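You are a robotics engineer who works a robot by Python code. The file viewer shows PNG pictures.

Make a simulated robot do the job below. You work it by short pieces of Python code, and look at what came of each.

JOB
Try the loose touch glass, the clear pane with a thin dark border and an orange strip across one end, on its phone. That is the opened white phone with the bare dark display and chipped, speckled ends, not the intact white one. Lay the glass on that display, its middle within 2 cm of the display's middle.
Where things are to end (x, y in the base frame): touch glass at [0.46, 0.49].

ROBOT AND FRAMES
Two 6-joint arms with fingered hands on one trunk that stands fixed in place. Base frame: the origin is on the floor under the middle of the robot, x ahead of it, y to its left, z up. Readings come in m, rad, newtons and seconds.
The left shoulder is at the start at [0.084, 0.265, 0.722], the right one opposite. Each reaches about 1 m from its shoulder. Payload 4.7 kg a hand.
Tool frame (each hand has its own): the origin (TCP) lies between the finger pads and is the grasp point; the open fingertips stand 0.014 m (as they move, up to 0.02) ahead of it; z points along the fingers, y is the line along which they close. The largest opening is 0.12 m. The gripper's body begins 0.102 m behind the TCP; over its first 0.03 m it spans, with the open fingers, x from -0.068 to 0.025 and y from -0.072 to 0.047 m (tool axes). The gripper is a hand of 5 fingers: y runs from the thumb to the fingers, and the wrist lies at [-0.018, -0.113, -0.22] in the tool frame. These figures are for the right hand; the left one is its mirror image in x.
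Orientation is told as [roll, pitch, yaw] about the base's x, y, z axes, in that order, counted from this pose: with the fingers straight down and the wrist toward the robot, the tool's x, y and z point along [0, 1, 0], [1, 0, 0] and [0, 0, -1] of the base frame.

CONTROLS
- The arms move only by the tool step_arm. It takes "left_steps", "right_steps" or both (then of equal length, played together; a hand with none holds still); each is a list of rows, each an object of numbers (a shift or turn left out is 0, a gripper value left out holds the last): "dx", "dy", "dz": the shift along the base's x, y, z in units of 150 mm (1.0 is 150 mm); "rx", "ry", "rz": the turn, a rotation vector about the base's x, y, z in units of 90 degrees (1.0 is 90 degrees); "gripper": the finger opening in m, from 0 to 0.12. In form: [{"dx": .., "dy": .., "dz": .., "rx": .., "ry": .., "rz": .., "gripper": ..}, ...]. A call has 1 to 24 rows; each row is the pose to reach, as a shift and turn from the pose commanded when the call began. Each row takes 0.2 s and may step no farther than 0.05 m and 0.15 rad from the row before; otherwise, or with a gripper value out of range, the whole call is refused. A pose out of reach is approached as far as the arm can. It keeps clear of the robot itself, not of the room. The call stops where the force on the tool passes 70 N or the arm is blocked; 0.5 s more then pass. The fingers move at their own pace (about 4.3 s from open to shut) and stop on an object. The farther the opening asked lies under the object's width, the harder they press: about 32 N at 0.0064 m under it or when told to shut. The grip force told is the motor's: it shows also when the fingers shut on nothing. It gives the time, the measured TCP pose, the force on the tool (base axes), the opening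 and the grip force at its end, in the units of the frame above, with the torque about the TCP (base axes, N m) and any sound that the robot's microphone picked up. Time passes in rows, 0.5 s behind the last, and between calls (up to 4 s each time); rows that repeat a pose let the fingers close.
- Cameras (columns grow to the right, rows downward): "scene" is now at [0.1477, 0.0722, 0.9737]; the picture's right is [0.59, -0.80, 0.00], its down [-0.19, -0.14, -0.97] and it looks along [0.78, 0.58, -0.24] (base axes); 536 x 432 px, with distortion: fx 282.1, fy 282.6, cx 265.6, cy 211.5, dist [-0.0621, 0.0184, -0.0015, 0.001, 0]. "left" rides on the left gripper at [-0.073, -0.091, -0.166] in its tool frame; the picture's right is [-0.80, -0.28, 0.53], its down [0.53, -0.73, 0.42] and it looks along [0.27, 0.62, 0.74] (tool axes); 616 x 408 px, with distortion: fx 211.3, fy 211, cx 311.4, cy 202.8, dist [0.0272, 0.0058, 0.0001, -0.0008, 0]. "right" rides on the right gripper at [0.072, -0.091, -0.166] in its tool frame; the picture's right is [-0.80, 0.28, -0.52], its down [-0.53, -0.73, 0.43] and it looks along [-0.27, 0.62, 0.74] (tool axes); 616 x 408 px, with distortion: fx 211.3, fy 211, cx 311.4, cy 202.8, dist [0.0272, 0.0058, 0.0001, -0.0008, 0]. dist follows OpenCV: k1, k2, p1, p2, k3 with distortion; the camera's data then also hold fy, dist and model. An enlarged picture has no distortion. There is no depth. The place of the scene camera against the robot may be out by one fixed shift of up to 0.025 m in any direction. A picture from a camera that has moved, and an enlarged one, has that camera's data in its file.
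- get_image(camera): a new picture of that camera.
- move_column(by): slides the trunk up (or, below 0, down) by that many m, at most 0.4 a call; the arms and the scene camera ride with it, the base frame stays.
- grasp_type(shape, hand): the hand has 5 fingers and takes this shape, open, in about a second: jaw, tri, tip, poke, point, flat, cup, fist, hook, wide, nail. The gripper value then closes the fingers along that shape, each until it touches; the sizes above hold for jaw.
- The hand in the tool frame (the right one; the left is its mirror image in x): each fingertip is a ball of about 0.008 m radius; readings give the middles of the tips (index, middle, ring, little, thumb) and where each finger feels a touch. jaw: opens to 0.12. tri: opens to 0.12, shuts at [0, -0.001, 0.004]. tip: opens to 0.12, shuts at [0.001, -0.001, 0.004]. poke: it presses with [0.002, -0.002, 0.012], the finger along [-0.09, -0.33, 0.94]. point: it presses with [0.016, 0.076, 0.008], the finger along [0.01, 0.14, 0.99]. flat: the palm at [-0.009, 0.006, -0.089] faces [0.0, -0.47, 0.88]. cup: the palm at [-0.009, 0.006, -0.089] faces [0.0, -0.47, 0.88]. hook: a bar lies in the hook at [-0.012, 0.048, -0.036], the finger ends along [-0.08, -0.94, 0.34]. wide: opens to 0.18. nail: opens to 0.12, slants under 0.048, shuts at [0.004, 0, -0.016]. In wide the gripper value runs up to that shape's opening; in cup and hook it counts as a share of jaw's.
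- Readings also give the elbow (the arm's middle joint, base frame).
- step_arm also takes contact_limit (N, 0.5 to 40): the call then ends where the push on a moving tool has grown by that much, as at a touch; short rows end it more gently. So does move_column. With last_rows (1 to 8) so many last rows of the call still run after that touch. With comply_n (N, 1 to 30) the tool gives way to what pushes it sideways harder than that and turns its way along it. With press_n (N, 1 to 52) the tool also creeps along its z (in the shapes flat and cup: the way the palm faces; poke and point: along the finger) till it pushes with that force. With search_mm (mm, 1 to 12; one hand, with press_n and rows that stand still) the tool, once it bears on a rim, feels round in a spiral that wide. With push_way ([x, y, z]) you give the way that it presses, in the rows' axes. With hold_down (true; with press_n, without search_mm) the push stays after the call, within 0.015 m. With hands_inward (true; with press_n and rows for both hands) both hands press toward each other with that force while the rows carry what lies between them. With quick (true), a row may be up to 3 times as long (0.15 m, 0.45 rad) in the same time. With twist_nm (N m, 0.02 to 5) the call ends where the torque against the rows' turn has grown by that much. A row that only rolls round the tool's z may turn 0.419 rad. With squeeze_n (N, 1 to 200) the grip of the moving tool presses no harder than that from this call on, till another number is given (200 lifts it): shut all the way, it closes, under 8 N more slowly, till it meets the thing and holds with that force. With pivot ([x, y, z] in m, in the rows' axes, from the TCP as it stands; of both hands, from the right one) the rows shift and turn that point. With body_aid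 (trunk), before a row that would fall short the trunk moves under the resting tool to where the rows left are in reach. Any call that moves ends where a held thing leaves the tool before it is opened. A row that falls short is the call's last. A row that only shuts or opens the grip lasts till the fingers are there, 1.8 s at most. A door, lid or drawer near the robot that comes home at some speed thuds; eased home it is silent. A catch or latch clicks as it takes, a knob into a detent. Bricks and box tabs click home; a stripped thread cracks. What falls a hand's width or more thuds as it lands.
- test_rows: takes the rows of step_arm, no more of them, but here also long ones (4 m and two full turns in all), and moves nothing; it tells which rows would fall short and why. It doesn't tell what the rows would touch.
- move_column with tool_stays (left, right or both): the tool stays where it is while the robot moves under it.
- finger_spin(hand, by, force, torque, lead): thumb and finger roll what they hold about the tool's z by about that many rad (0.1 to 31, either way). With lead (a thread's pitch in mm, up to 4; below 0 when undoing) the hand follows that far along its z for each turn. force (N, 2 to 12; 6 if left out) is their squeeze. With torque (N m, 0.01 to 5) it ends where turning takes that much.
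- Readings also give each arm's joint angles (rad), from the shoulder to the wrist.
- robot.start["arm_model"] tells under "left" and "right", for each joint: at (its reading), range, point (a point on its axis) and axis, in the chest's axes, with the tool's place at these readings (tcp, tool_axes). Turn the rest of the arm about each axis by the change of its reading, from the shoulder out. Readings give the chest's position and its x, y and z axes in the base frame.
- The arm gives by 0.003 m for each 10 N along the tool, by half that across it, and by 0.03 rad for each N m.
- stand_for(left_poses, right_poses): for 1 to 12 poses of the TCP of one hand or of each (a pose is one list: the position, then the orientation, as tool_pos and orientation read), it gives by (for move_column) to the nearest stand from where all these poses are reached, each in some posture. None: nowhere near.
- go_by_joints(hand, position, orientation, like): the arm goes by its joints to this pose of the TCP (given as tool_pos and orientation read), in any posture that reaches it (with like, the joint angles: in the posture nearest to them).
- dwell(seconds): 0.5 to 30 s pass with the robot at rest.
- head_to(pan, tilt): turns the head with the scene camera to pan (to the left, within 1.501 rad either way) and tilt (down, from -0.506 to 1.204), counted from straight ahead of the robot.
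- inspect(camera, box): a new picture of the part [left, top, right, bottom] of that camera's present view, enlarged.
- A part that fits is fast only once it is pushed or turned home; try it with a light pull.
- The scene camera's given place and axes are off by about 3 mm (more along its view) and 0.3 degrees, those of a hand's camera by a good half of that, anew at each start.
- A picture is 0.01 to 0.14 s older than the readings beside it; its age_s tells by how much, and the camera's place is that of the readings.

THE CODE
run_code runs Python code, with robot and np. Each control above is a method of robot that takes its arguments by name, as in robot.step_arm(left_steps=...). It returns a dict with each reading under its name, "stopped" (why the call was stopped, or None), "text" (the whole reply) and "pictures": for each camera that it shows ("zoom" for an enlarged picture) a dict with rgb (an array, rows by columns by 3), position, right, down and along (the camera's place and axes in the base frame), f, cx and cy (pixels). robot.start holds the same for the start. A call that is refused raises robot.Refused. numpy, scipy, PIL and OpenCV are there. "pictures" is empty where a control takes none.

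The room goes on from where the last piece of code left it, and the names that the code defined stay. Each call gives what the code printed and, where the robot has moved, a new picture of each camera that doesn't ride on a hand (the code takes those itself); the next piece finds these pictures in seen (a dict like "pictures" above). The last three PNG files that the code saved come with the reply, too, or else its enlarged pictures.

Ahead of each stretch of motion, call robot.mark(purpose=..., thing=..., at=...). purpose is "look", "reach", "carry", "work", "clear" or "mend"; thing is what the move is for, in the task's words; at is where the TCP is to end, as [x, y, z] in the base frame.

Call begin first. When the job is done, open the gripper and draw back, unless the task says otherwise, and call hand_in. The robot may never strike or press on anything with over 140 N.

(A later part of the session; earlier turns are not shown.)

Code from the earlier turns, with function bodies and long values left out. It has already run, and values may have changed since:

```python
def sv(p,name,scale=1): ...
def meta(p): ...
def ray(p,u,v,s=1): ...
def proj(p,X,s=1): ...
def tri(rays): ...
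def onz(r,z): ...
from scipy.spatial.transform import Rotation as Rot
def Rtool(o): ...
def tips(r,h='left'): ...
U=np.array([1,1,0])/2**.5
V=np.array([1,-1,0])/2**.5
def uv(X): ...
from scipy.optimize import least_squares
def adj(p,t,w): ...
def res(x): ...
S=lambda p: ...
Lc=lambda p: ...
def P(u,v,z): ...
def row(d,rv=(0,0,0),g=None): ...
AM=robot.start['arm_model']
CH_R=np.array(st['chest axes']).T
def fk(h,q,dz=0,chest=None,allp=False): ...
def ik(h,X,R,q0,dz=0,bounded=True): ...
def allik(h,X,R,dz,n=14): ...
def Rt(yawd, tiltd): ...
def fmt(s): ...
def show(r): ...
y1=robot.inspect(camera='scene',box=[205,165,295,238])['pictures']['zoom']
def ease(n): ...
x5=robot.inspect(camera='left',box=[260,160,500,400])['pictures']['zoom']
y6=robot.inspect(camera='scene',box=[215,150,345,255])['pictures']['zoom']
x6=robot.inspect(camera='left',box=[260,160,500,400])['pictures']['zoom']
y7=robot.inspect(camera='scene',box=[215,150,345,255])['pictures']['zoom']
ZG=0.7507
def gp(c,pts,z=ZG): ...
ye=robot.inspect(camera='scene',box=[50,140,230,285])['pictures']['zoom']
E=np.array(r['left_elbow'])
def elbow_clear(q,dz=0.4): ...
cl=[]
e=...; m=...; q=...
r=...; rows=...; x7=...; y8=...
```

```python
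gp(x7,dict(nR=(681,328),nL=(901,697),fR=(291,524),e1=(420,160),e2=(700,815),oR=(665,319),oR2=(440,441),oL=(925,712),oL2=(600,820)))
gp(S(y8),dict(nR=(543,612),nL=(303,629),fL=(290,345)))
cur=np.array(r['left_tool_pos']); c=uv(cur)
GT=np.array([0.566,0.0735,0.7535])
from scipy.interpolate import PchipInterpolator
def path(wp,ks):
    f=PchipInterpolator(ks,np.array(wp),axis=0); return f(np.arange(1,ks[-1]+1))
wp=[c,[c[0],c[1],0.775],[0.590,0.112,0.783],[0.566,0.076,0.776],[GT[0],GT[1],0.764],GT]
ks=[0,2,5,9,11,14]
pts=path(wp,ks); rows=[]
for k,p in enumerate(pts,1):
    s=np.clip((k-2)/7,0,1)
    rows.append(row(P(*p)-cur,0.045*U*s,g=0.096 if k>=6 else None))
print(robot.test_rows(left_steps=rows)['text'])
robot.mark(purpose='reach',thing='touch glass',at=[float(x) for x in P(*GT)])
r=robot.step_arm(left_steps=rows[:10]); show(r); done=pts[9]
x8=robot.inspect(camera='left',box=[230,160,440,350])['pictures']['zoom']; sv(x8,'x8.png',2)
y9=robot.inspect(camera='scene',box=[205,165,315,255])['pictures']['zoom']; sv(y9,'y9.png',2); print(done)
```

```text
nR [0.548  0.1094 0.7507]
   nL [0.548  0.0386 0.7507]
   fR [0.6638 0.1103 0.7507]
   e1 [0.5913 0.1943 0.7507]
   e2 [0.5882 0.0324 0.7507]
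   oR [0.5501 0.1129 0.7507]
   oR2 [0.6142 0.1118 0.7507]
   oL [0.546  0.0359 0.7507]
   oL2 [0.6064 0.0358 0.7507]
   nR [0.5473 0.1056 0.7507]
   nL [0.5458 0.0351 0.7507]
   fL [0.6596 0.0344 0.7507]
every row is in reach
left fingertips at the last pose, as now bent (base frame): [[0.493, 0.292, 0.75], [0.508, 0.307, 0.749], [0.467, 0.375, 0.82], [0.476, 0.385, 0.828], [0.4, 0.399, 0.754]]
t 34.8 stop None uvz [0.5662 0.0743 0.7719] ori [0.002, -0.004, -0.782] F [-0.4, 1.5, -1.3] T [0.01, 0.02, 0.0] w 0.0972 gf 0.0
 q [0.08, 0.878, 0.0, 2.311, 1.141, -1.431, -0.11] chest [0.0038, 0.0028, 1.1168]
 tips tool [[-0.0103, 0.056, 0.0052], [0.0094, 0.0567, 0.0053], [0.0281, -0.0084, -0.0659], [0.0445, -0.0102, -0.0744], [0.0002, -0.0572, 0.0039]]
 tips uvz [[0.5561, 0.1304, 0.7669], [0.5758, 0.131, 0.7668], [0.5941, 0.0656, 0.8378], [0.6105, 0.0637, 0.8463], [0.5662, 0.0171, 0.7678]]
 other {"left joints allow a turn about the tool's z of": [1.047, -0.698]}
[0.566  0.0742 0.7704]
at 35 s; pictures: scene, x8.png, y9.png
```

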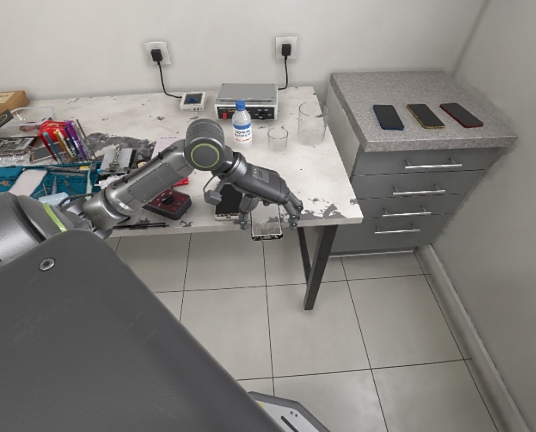

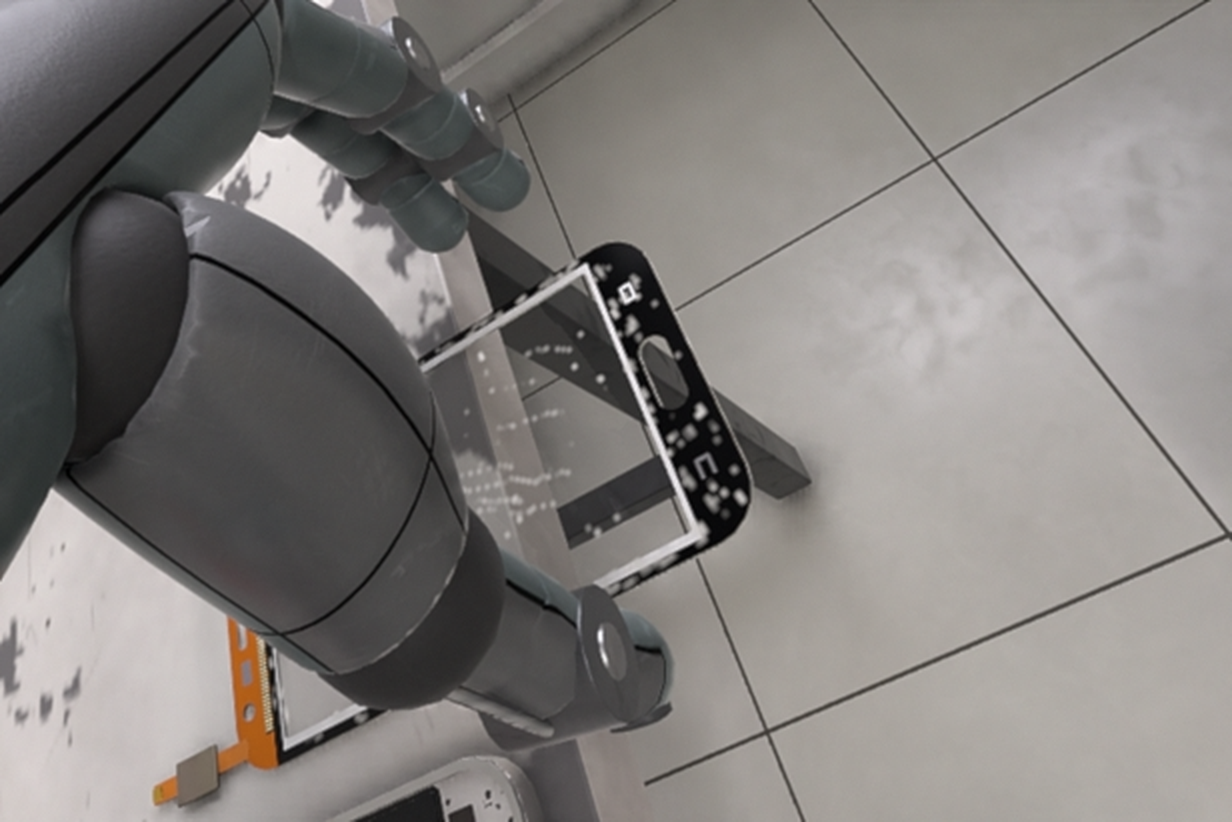

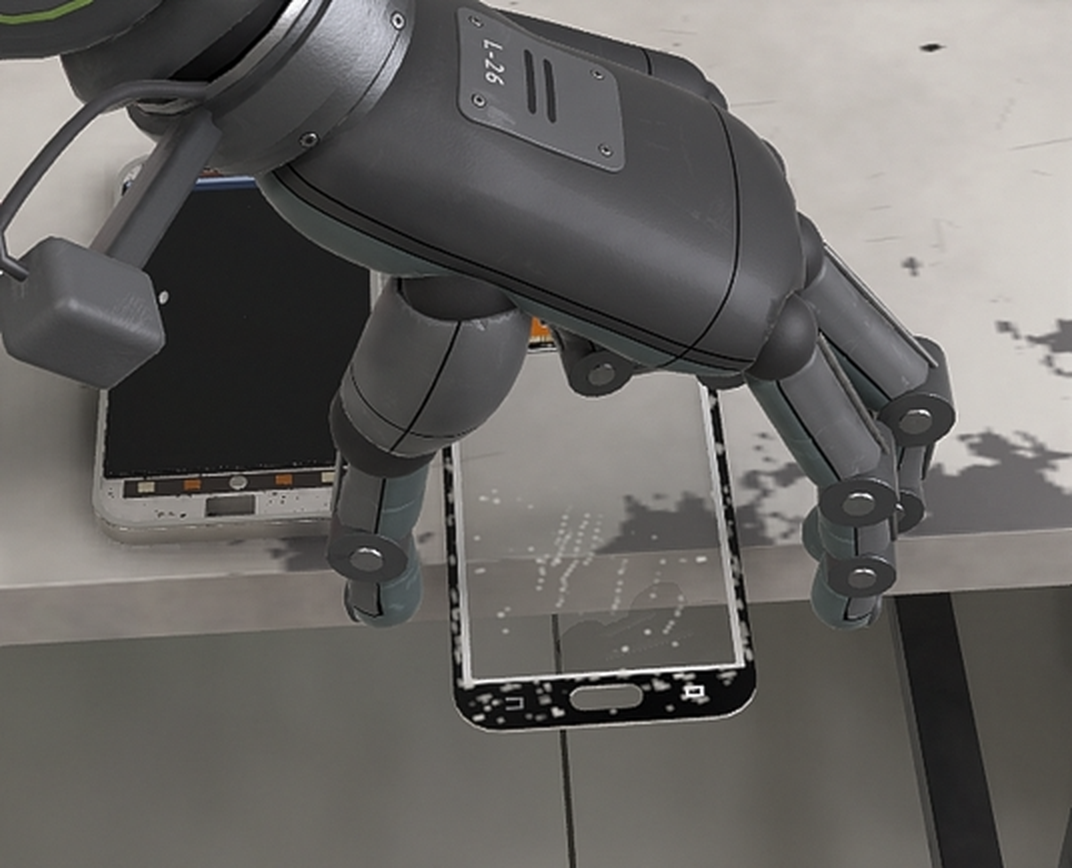

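```python
gp(x8,dict(nR=(587,264),nL=(702,540),fL=(283,750),e1=(436,255),e2=(598,815),oR=(578,260),oR2=(420,359),oL=(712,548),oL2=(280,764)))
gp(S(y9),dict(nR=(745,665),nL=(464,684)))
print(meta(y7));print(meta(y8));print(meta(y9))
for k,v in {'nR':[(x7,681,328),(x8,587,264)],'nL':[(x7,901,697),(x8,702,540)],'icon':[(x7,740,367),(x8,627,293)]}.items():
    X,e=tri([ray(*a,2) for a in v]); print(k,uv(X),np.round(e,4))
for X in tips(r)[[0,1,4]]: print(proj(S(y9),X,2),proj(x8,X,2))
```

```text
nR [0.5499 0.1053 0.7507]
   nL [0.5497 0.0352 0.7507]
   fL [0.663  0.0348 0.7507]
   e1 [0.5894 0.134  0.7507]
   e2 [ 0.589  -0.0005  0.7507]
   oR [0.5517 0.1078 0.7507]
   oR2 [0.6024 0.1074 0.7507]
   oL [0.5484 0.033  0.7507]
   oL2 [0.6643 0.0323 0.7507]
   nR [0.5479 0.1071 0.7507]
   nL [0.5467 0.0367 0.7507]
{'position': array([0.1263, 0.0652, 1.3064]), 'right': array([ 0.6592, -0.7519, -0.001 ]), 'down': array([-0.5681, -0.4972, -0.6557]), 'along': array([ 0.4926,  0.4329, -0.755 ]), 'f': 1156.9, 'cx': 208.5, 'cy': 253.8, 'age_s': 0.129}
{'position': array([0.1265, 0.0652, 1.3063]), 'right': array([ 0.6592, -0.752 , -0.0011]), 'down': array([-0.5683, -0.4972, -0.6556]), 'along': array([ 0.4924,  0.4328, -0.7551]), 'f': 1156.1, 'cx': 208.3, 'cy': 212.4, 'age_s': 0.104}
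{'position': array([0.1261, 0.0655, 1.3063]), 'right': array([ 0.6592, -0.7519, -0.0006]), 'down': array([-0.568 , -0.4974, -0.6557]), 'along': array([ 0.4927,  0.4326, -0.755 ]), 'f': 1355.6, 'cx': 295.1, 'cy': 223.9, 'age_s': 0.126}
nR [0.5498 0.1096 0.7464] [0.002 0.002]
nL [0.5497 0.0374 0.7462] [0.0017 0.0017]
icon [0.5431 0.0961 0.7469] [0.0019 0.0019]
[837.4565 594.6577] [504.6161 175.0713]
[830.3501 533.4414] [442.9561 213.9984]
[380.2643 584.13  ] [627.1063 663.7885]
at 35 s; pictures: none, as the robot has not moved
```

```python
cur=np.array(r['left_tool_pos'])
T=P(0.566,0.0715,0.7533)
rows=[row((T-cur)*s,g=0.086) for s in ease(5)]
r=robot.step_arm(left_steps=rows,contact_limit=5); show(r)
tz=tips(r)[[0,1,4],2]
if r['stopped'] is None and abs(tz.mean()-0.7487)<0.0015:
    r=robot.step_arm(left_steps=[row((0,0,0),g=0.06)],squeeze_n=9); show(r)
x9=robot.inspect(camera='left',box=[230,160,440,350])['pictures']['zoom']; sv(x9,'x9.png',2)
y10=robot.inspect(camera='scene',box=[205,165,315,255])['pictures']['zoom']; sv(y10,'y10.png',2)
```

```text
t 36.3 stop None uvz [0.5663 0.0729 0.7518] ori [0.0, -0.002, -0.784] F [-0.4, -0.3, -0.8] T [-0.01, 0.02, 0.0] w 0.0855 gf 0.1
 q [0.049, 0.846, 0.0, 2.29, 1.114, -1.419, -0.159] chest [0.0038, 0.0028, 1.1168]
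 tips tool [[-0.0112, 0.0521, 0.0053], [0.0103, 0.0508, 0.0046], [0.0281, -0.0084, -0.0659], [0.0431, -0.01, -0.0738], [0.0, -0.0524, 0.0028]]
 tips uvz [[0.5552, 0.125, 0.7466], [0.5767, 0.1237, 0.7473], [0.5944, 0.0643, 0.8177], [0.6094, 0.0627, 0.8256], [0.5662, 0.0205, 0.7489]]
 other {"left joints allow a turn about the tool's z of": [1.047, -1.047]}
t 37.8 stop None uvz [0.5663 0.0729 0.7517] ori [0.001, -0.003, -0.782] F [0.1, -0.2, 1.2] T [0.0, 0.01, 0.03] w 0.0553 gf 5.0
 q [0.047, 0.846, 0.0, 2.29, 1.114, -1.419, -0.159] chest [0.0038, 0.0028, 1.1168]
 tips tool [[-0.0106, 0.0367, 0.0059], [0.0097, 0.0335, 0.0036], [0.0288, -0.0081, -0.0725], [0.0418, -0.0082, -0.0794], [-0.0004, -0.0354, 0.0026]]
 tips uvz [[0.5559, 0.1097, 0.7459], [0.5761, 0.1064, 0.7482], [0.595, 0.0645, 0.8242], [0.608, 0.0643, 0.8311], [0.5658, 0.0375, 0.749]]
 other {'left_mean force': [-0.24, 0.15, -0.14], 'right_mean force': [0.08, 0.24, 0.12], "left joints allow a turn about the tool's z of": [1.047, -1.047]}
at 38 s; pictures: scene, x9.png, y10.png
```

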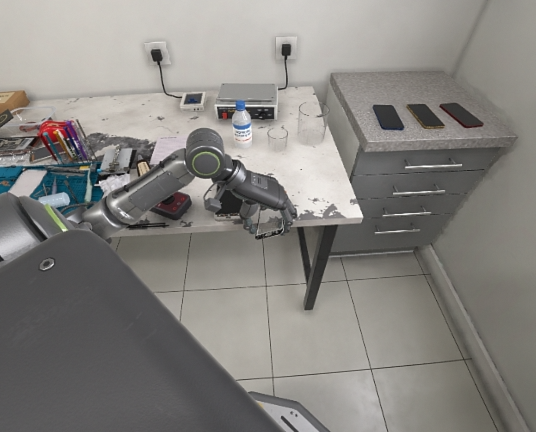

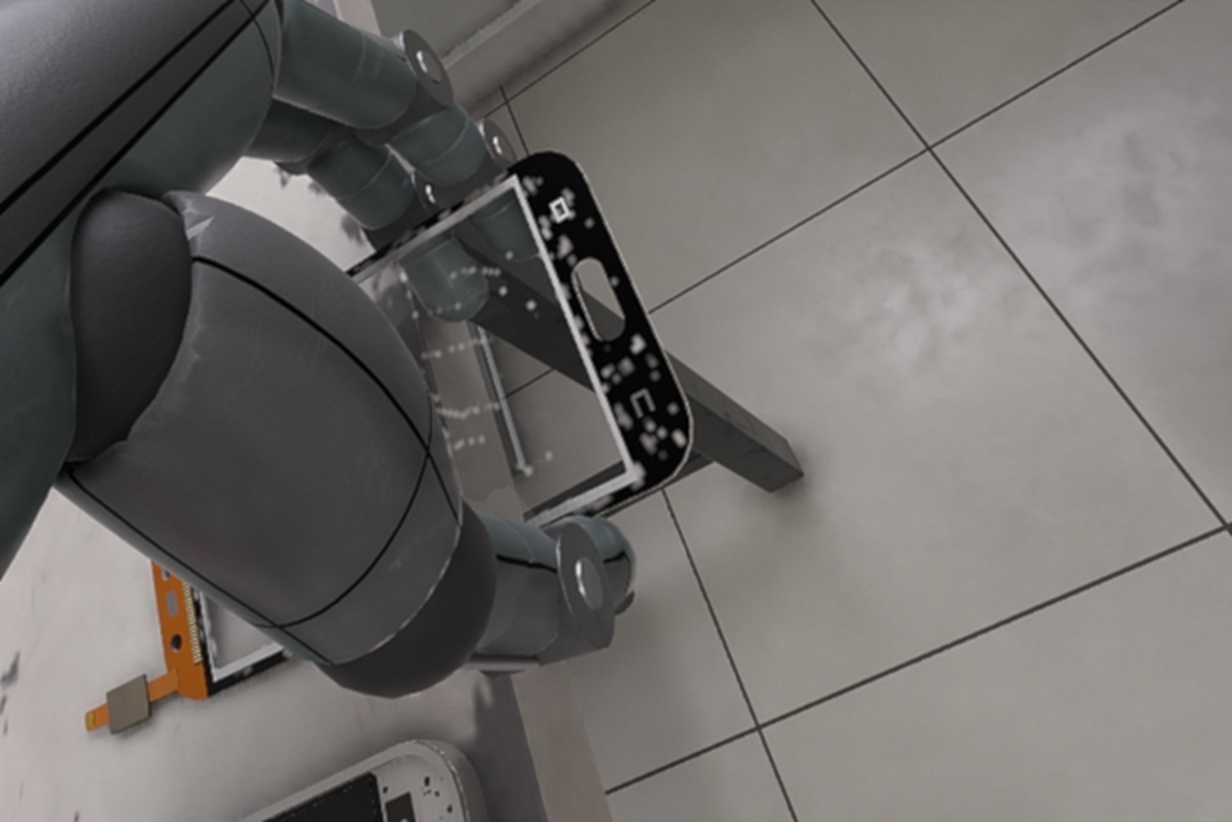

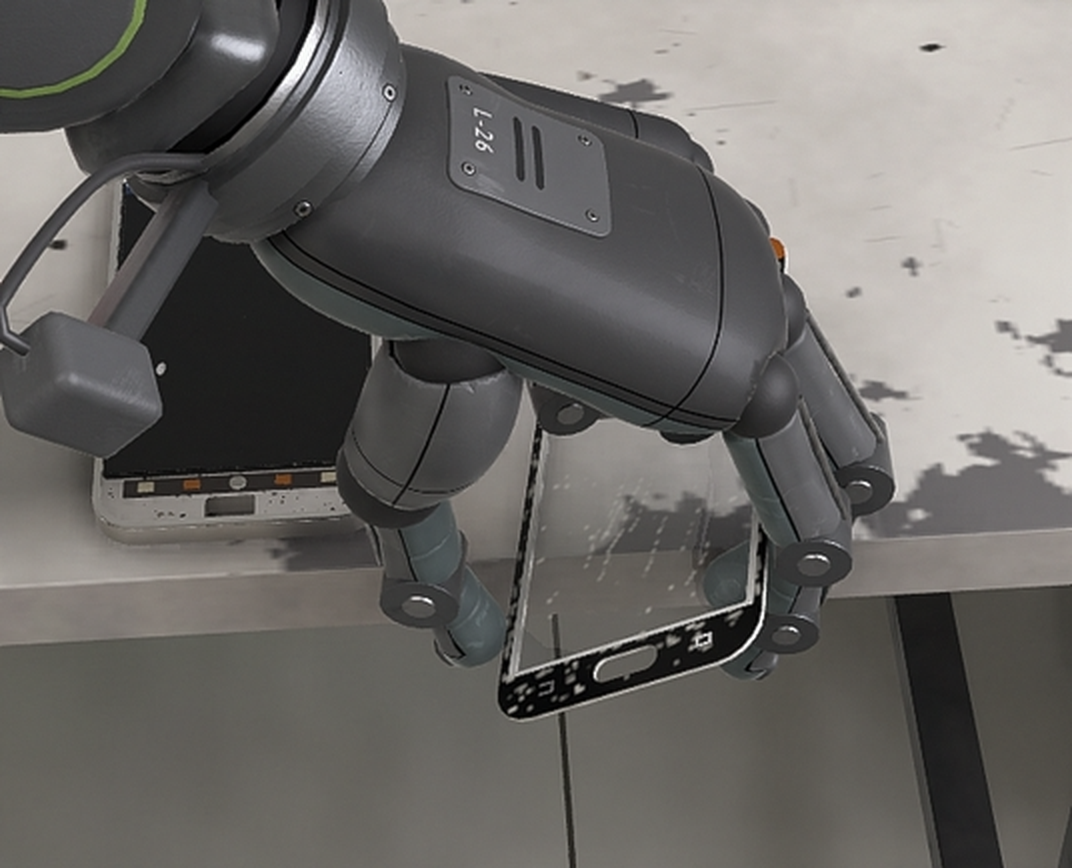

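```python
ref=dict(nR=(900,603),nL=(571,621),fR=(854,240),fL=(555,254),icon=(842,630),icon2=(632,642),btn=(738,636),tail=(567,132),chip=(566,173),hole=(602,224),oL=(544,249),dot=(851,484))
W={k:uv(onz(ray(S(y1),*p,2),0.750)) for k,p in ref.items()}
c0=(W['nR']+W['nL']+W['fR']+W['fL'])/4
ax=(W['fR']+W['fL']-W['nR']-W['nL']); ang=np.arctan2(ax[1],ax[0]); Rz=Rot.from_euler('z',-ang).as_matrix()
GM={k:Rz@(w-c0) for k,w in W.items()}
for k in GM: print(k,GM[k])
def gworld(x,m): return P(*(x[:3]+Rot.from_euler('xyz',x[3:6]).apply(m)))
def fitglass(obs,x0):
    def f(x):
        o=[]
        for c,pts in obs:
            for k,p in pts.items():
                oo,d=ray(c,*p,2); o+=list(np.cross(gworld(x,GM[k])-oo,d))
        return np.array(o)*1000
    s=least_squares(f,x0); x=s.x
    print('centre',x[:3],'roll,pitch,yaw(uv frame) deg',np.degrees(x[3:]),'rms mm',np.sqrt((s.fun**2).mean()*3).round(2))
    for n,m in dict(nL=(-0.0715,-0.038,0),nR=(-0.0715,0.038,0),fL=(0.0715,-0.038,0),fR=(0.0715,0.038,0)).items(): print('  ',n,uv(gworld(x,np.array(m))))
    return x
o1=(x9,dict(nR=(514,175),nL=(640,476),fL=(215,679),icon=(559,209),icon2=(642,404),btn=(597,298),tail=(86,721),chip=(127,702),hole=(176,641),oL=(208,696)))
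o2=(S(y10),dict(nR=(753,601),nL=(507,678),icon=(704,639),icon2=(547,687),btn=(625,662)))
xg=fitglass([o1,o2],[0.61,0.075,0.76,0.3,0,0.2])
fitglass([o1],xg)
x10=robot.inspect(camera='left',box=[270,175,380,300])['pictures']['zoom']; sv(x10,'x10.png',2)
y11=robot.inspect(camera='scene',box=[238,200,300,245])['pictures']['zoom']; sv(y11,'y11.png',2)
print(r['text'])
```

```text
nR [-0.0563  0.0353  0.    ]
nL [-0.0568 -0.0353  0.    ]
fR [0.0567 0.0354 0.    ]
fL [ 0.0565 -0.0354  0.    ]
icon [-0.0631  0.0222  0.    ]
icon2 [-0.0635 -0.0226  0.    ]
btn [-0.0633  0.      0.    ]
tail [ 0.0993 -0.0312  0.    ]
chip [ 0.0845 -0.0319  0.    ]
hole [ 0.0661 -0.0239  0.    ]
oL [ 0.0584 -0.0379  0.    ]
dot [-0.0212  0.0278  0.    ]
centre [0.6084 0.079  0.7601] roll,pitch,yaw(uv frame) deg [23.2873 -2.8006  1.8204] rms mm 1.68
   nL [0.5389 0.0418 0.7416]
   nR [0.5352 0.1115 0.7716]
   fL [0.6816 0.0464 0.7486]
   fR [0.678  0.1161 0.7786]
centre [0.6068 0.0789 0.7593] roll,pitch,yaw(uv frame) deg [10.6393  0.618   2.7389] rms mm 0.34
   nL [0.5371 0.0382 0.7531]
   nR [0.5337 0.1128 0.7671]
   fL [0.68   0.045  0.7515]
   fR [0.6765 0.1196 0.7656]
t: 37.8
left_tool_pos: [0.452, 0.3489, 0.7517]
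left_orientation: [0.001, -0.003, -0.782]
left_wrist_force: [0.1, -0.2, 1.2]
left_mean force: [-0.24, 0.15, -0.14]
left_ft_torque: [0.0, 0.01, 0.03]
left_width: 0.0553
left_gripper_force: 5.0
left_shape: tri
left_fingertips: [[-0.0106, 0.0367, 0.0059], [0.0097, 0.0335, 0.0036], [0.0288, -0.0081, -0.0725], [0.0418, -0.0082, -0.0794], [-0.0004, -0.0354, 0.0026]]
left_joint angles: [0.047, 0.846, 0.0, 2.29, 1.114, -1.419, -0.159]
left_elbow: [0.12, 0.588, 0.8372]
right_tool_pos: [0.7132, 0.0872, 1.3362]
right_orientation: [-0.002, 0.001, 0.0]
right_wrist_force: [0.9, -0.5, -0.2]
right_mean force: [0.08, 0.24, 0.12]
right_ft_torque: [-0.01, -0.01, 0.0]
right_width: 0.1196
right_gripper_force: 0.1
right_shape: jaw
right_fingertips: [[0.0069, 0.0681, 0.0037], [-0.013, 0.0676, 0.0051], [-0.0329, 0.0691, -0.0006], [-0.0504, 0.0669, -0.0215], [0.0007, -0.0679, 0.0033]]
right_joint angles: [2.007, 0.026, 0.0, 0.749, 0.187, -2.025, 0.538]
right_elbow: [0.4468, -0.0892, 1.3085]
left joints allow a turn about the tool's z of: [1.047, -1.047]
trunk travel left (down, up): [-0.594, 0.346]
chest position: [0.0038, 0.0028, 1.1168]
chest axes: [[1.0, 0.0, -0.0038], [0.0, 1.0, -0.0024], [0.0038, 0.0024, 1.0]]
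head pan, tilt: [0.719, 0.852]
at 38 s; pictures: x10.png, y11.png
```

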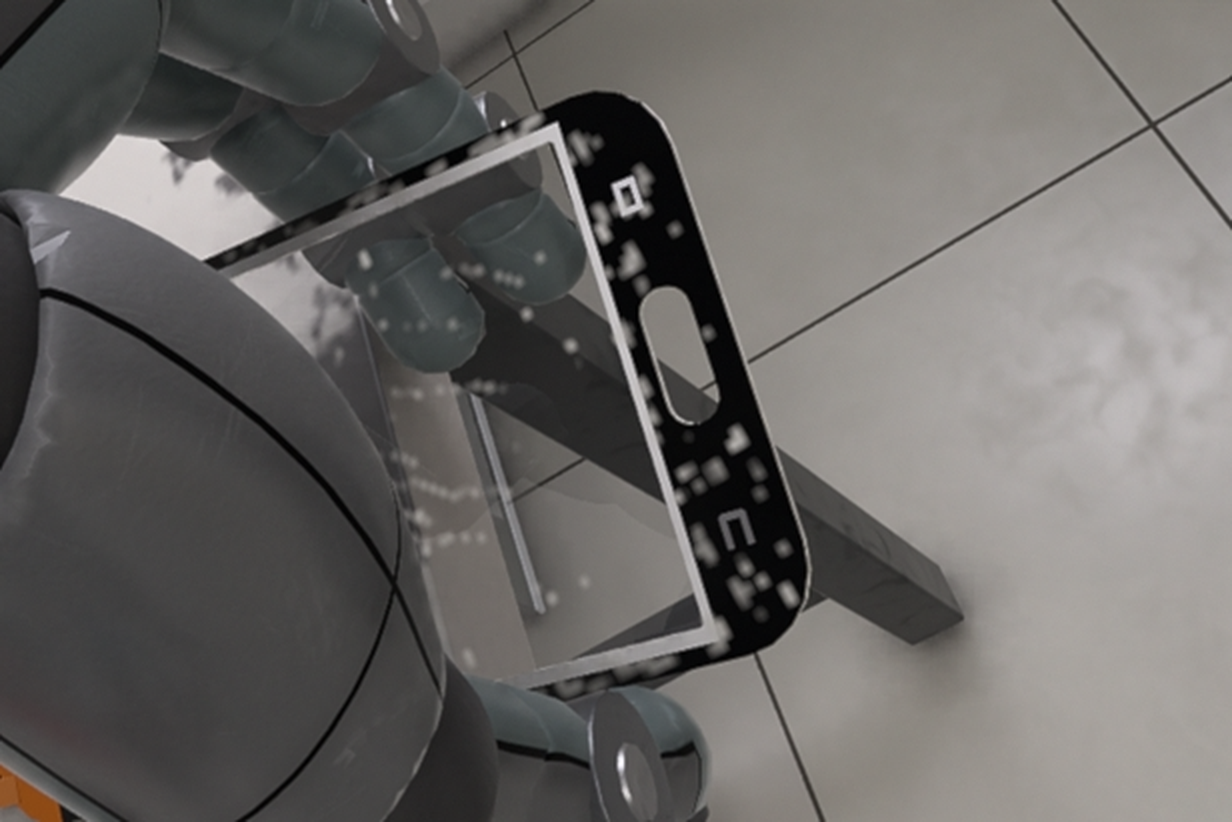

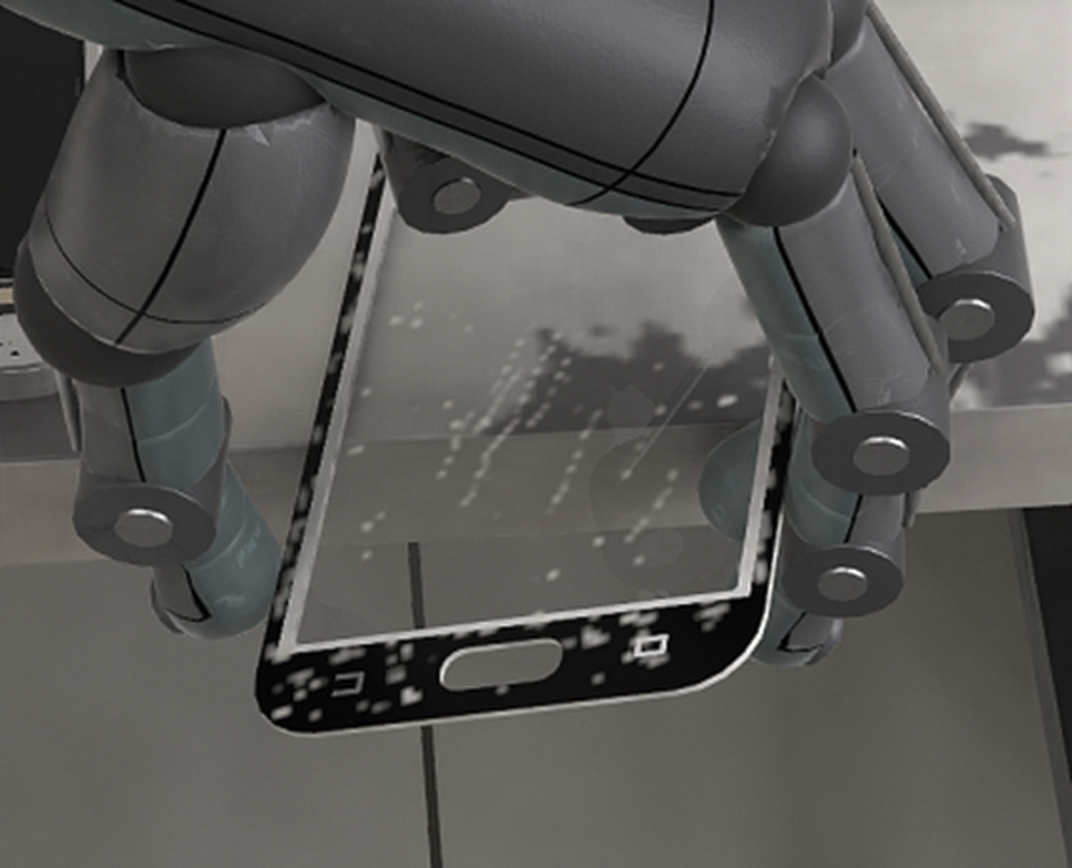

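```python
print([p['age_s'] for p in (x9,y10,x10,y11)])
robot.mark(purpose='mend',thing='touch glass',at=[float(x) for x in r['left_tool_pos']])
r=robot.dwell(seconds=0.5); show(r)
x11=robot.inspect(camera='left',box=[230,160,440,350])['pictures']['zoom']; sv(x11,'x11.png',2)
y12=robot.inspect(camera='scene',box=[205,165,315,255])['pictures']['zoom']; sv(y12,'y12.png',2)
```

```text
[0.127, 0.126, 0.118, 0.113]
t 38.9 stop None uvz [0.5664 0.0728 0.7517] ori [0.001, -0.003, -0.782] F [1.2, 0.9, -0.1] T [0.0, 0.01, 0.0] w 0.0602 gf 0.1
 q [0.047, 0.846, 0.0, 2.29, 1.114, -1.419, -0.159] chest [0.0038, 0.0028, 1.1168]
 tips tool [[-0.0102, 0.039, 0.0051], [0.0101, 0.0383, 0.0048], [0.0301, -0.009, -0.0652], [0.0434, -0.0104, -0.0738], [0.0007, -0.0389, 0.003]]
 tips uvz [[0.5563, 0.1119, 0.7467], [0.5766, 0.1111, 0.747], [0.5964, 0.0635, 0.8169], [0.6097, 0.0621, 0.8255], [0.567, 0.0339, 0.7486]]
 other {'left_mean force': [-0.19, -0.02, 0.01], 'right_mean force': [-0.62, 0.1, -0.13]}
at 39 s; pictures: scene, x11.png, y12.png
```

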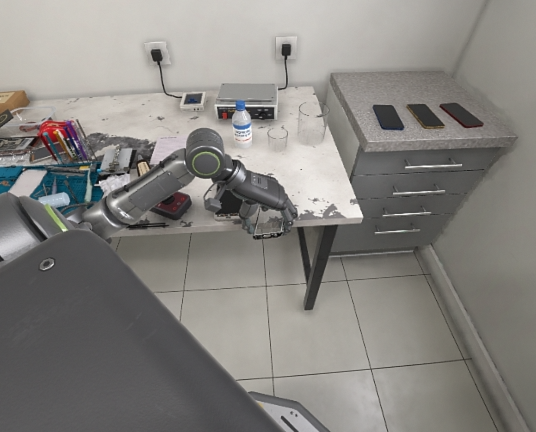

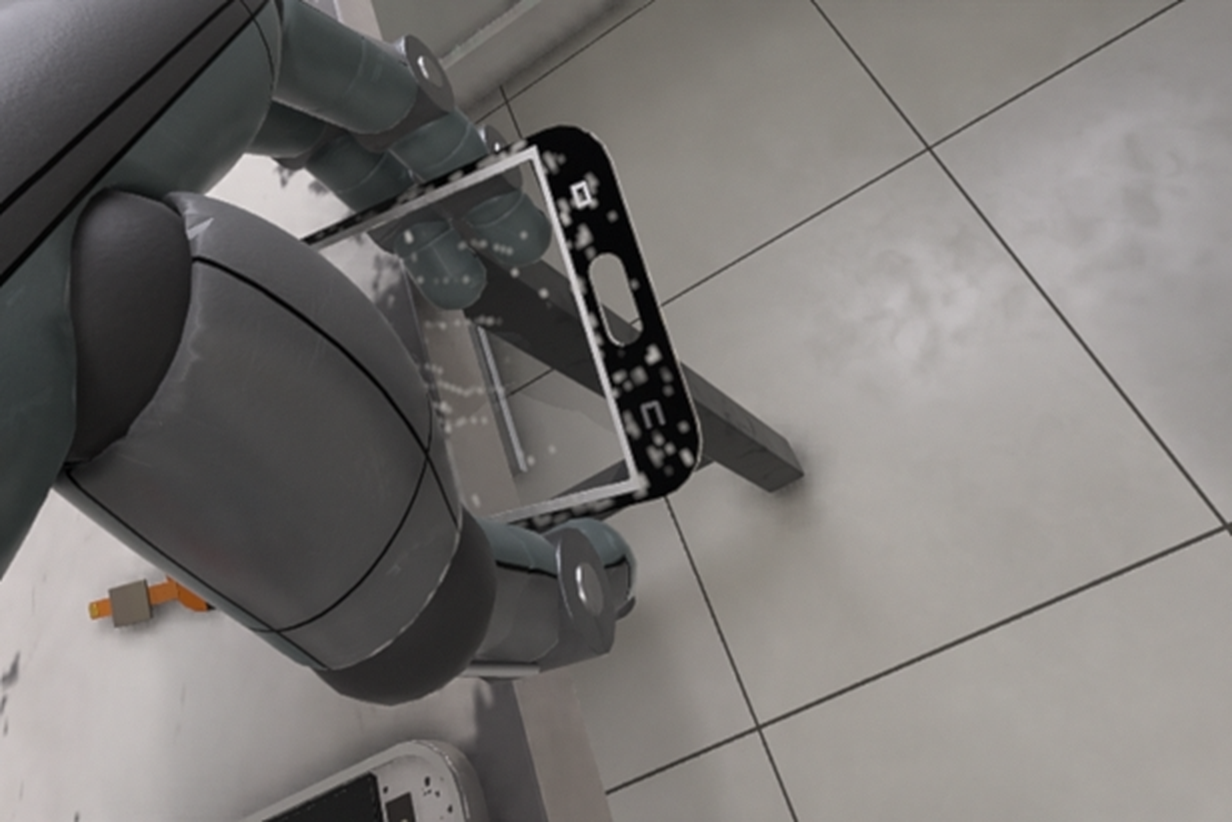

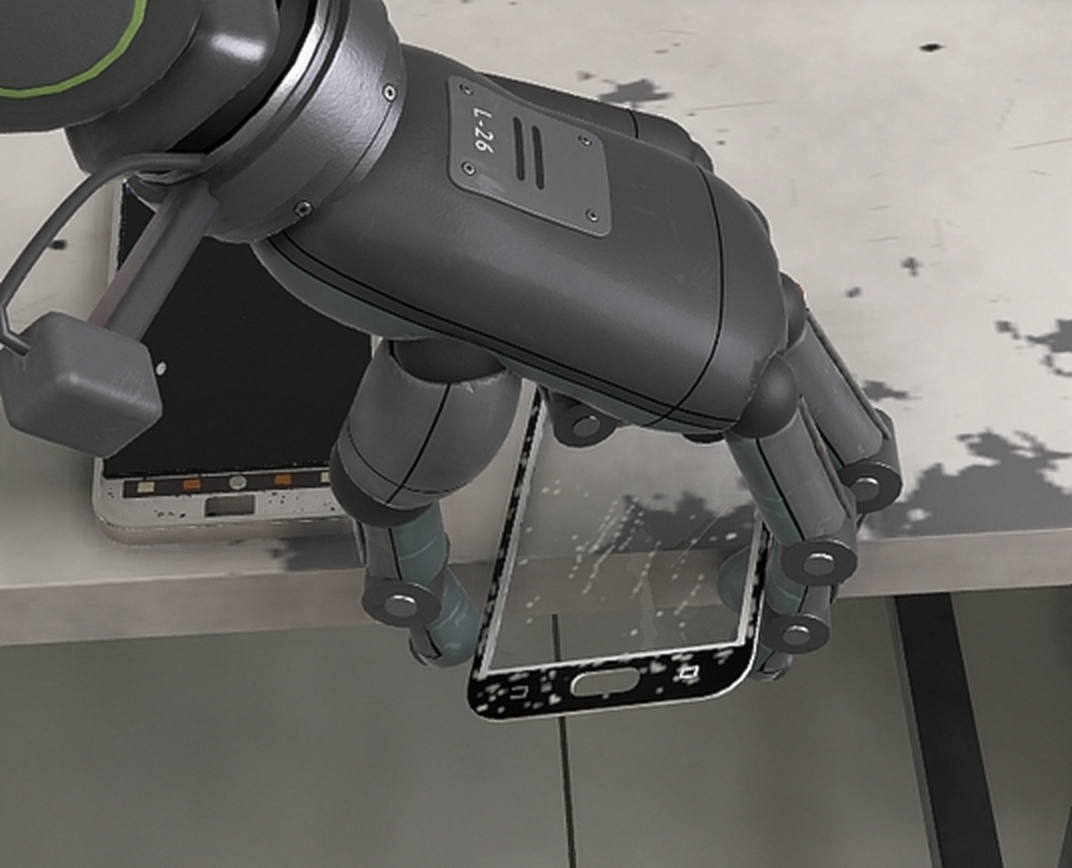

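```python
o1=(x11,dict(nR=(535,146),nL=(644,489),icon=(581,195),icon2=(652,414),btn=(613,299),tail=(90,611),chip=(130,603)))
o2=(S(y12),dict(nR=(748,644),nL=(478,677),icon=(688,673),icon2=(519,693),btn=(604,682)))
xg=fitglass([o1,o2],[0.61,0.075,0.76,0.3,0,0.2])
fitglass([o1],xg);
x12=robot.inspect(camera='left',box=[285,175,345,240])['pictures']['zoom']; sv(x12,'x12.png',2)
y13=robot.inspect(camera='scene',box=[238,200,300,245])['pictures']['zoom']; sv(y13,'y13.png',2)
r1=robot.get_image(camera='right')['pictures']['right']; sv(r1,'r1.png',2)
```

```text
centre [0.6005 0.085  0.7631] roll,pitch,yaw(uv frame) deg [21.714  -1.662  12.0999] rms mm 1.45
   nL [0.5384 0.0356 0.7469]
   nR [0.5228 0.1045 0.775 ]
   fL [0.6782 0.0656 0.7511]
   fR [0.6626 0.1345 0.7792]
centre [0.6005 0.0843 0.7655] roll,pitch,yaw(uv frame) deg [21.4863 -0.1817 12.5797] rms mm 0.28
   nL [0.5384 0.0342 0.7514]
   nR [0.523  0.1032 0.7792]
   fL [0.678  0.0653 0.7518]
   fR [0.6625 0.1343 0.7796]
at 39 s; pictures: x12.png, y13.png, r1.png
```

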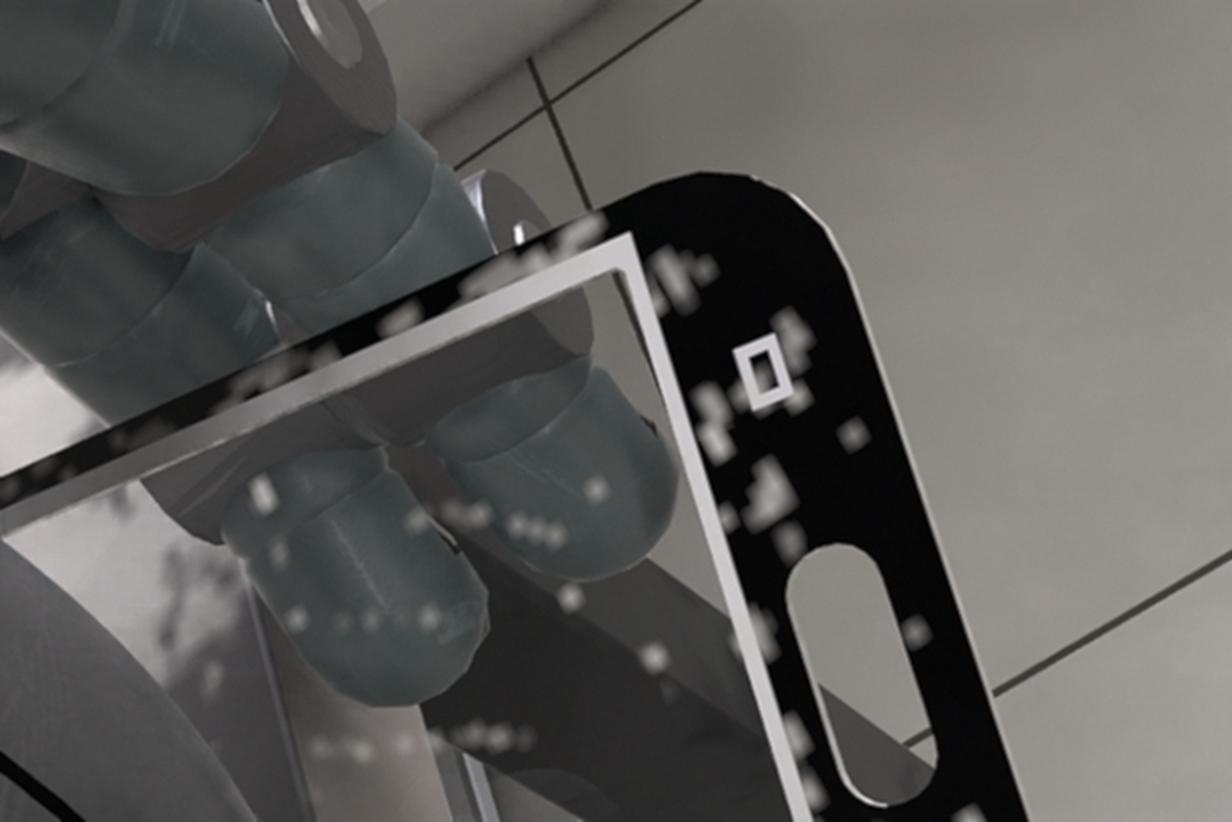

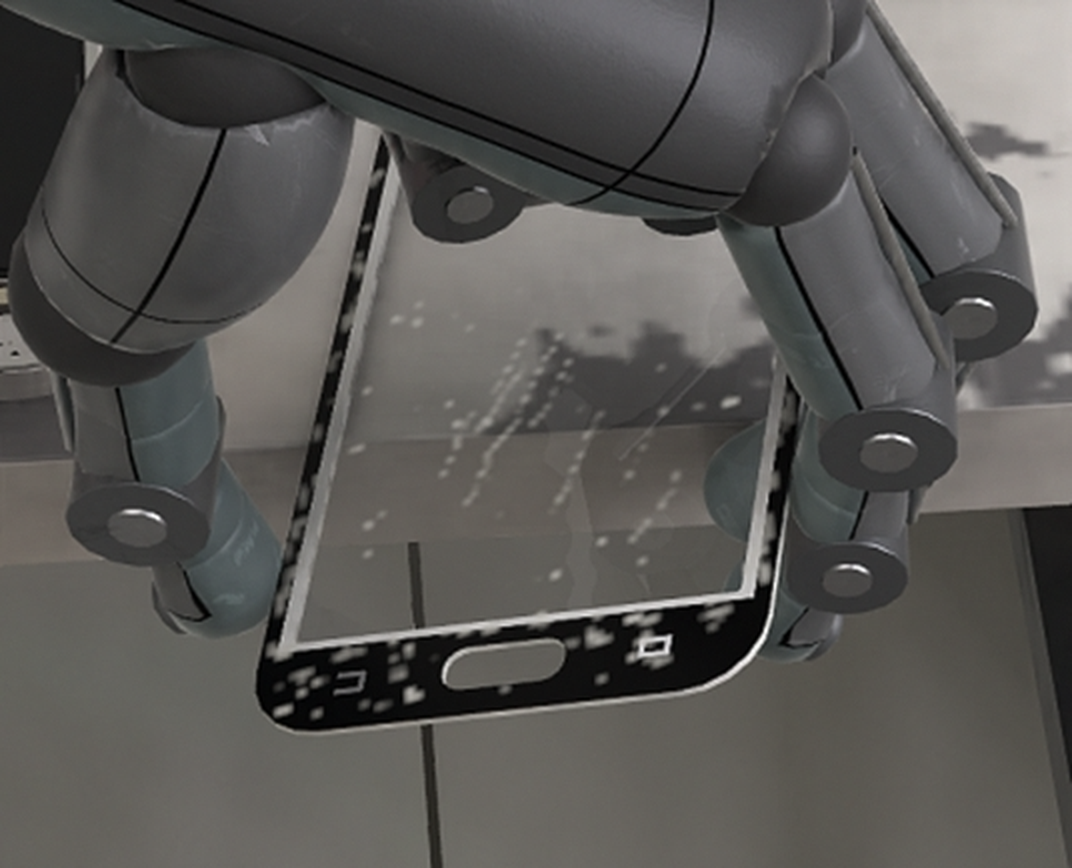

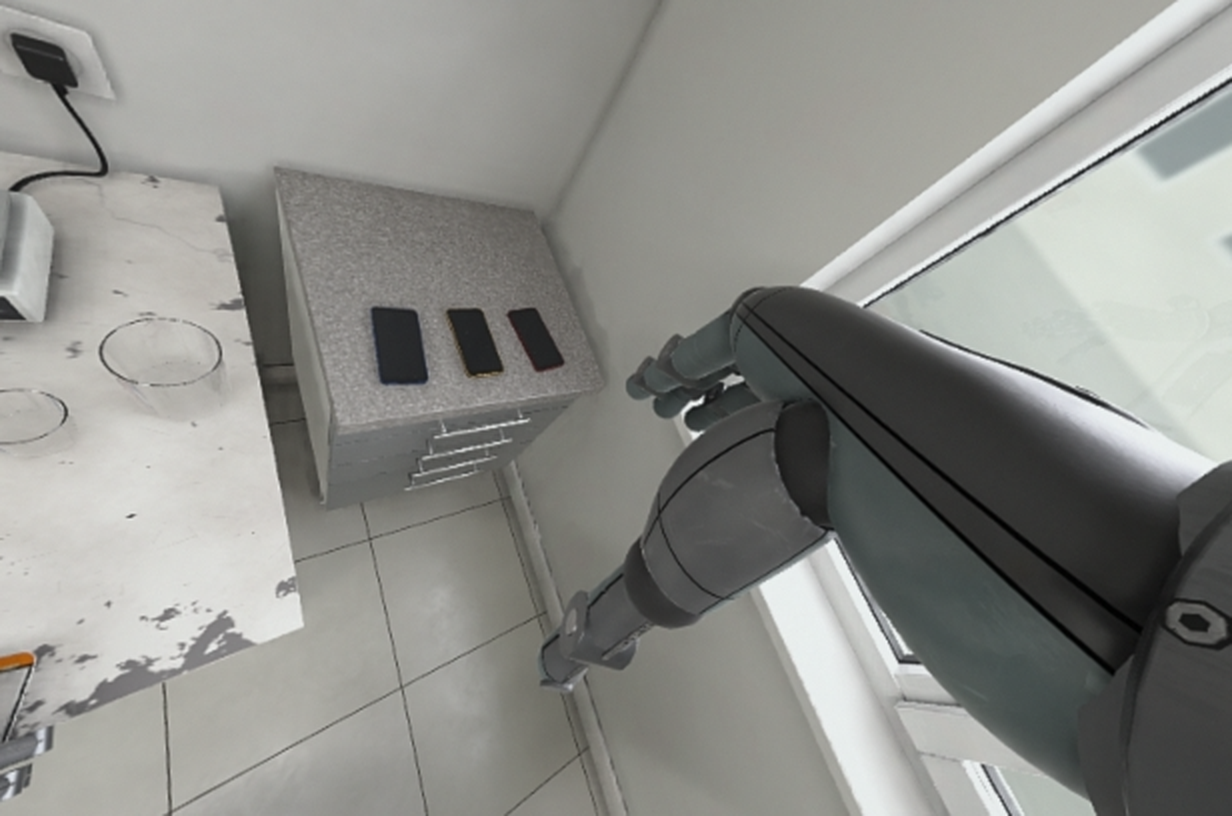

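```python
robot.mark(purpose='mend',thing='touch glass',at=[float(x) for x in P(0.566,0.077,0.752)])
gs=np.linspace(0.064,0.100,10)
rows=[row(V*0.004*(k+1)/10,g=g) for k,g in enumerate(gs)]
r=robot.step_arm(left_steps=rows); show(r)
x13=robot.inspect(camera='left',box=[230,160,440,350])['pictures']['zoom']; sv(x13,'x13.png',2)
y14=robot.inspect(camera='scene',box=[205,165,315,255])['pictures']['zoom']; sv(y14,'y14.png',2)
```

```text
t 42.8 stop None uvz [0.5646 0.0757 0.753 ] ori [0.001, -0.003, -0.782] F [-0.6, -0.4, -0.5] T [0.02, 0.0, 0.01] w 0.0987 gf 0.2
 q [0.058, 0.831, 0.0, 2.29, 1.105, -1.435, -0.157] chest [0.0038, 0.0028, 1.1168]
 tips tool [[-0.0112, 0.0579, 0.0047], [0.0105, 0.0594, 0.0054], [0.0301, -0.009, -0.0652], [0.0434, -0.0104, -0.0738], [-0.0008, -0.0589, 0.0031]]
 tips uvz [[0.5536, 0.1336, 0.7485], [0.5753, 0.135, 0.7478], [0.5946, 0.0664, 0.8182], [0.6078, 0.0649, 0.8268], [0.5636, 0.0168, 0.7497]]
 other {"left joints allow a turn about the tool's z of": [1.047, -1.047]}
at 43 s; pictures: scene, x13.png, y14.png
```

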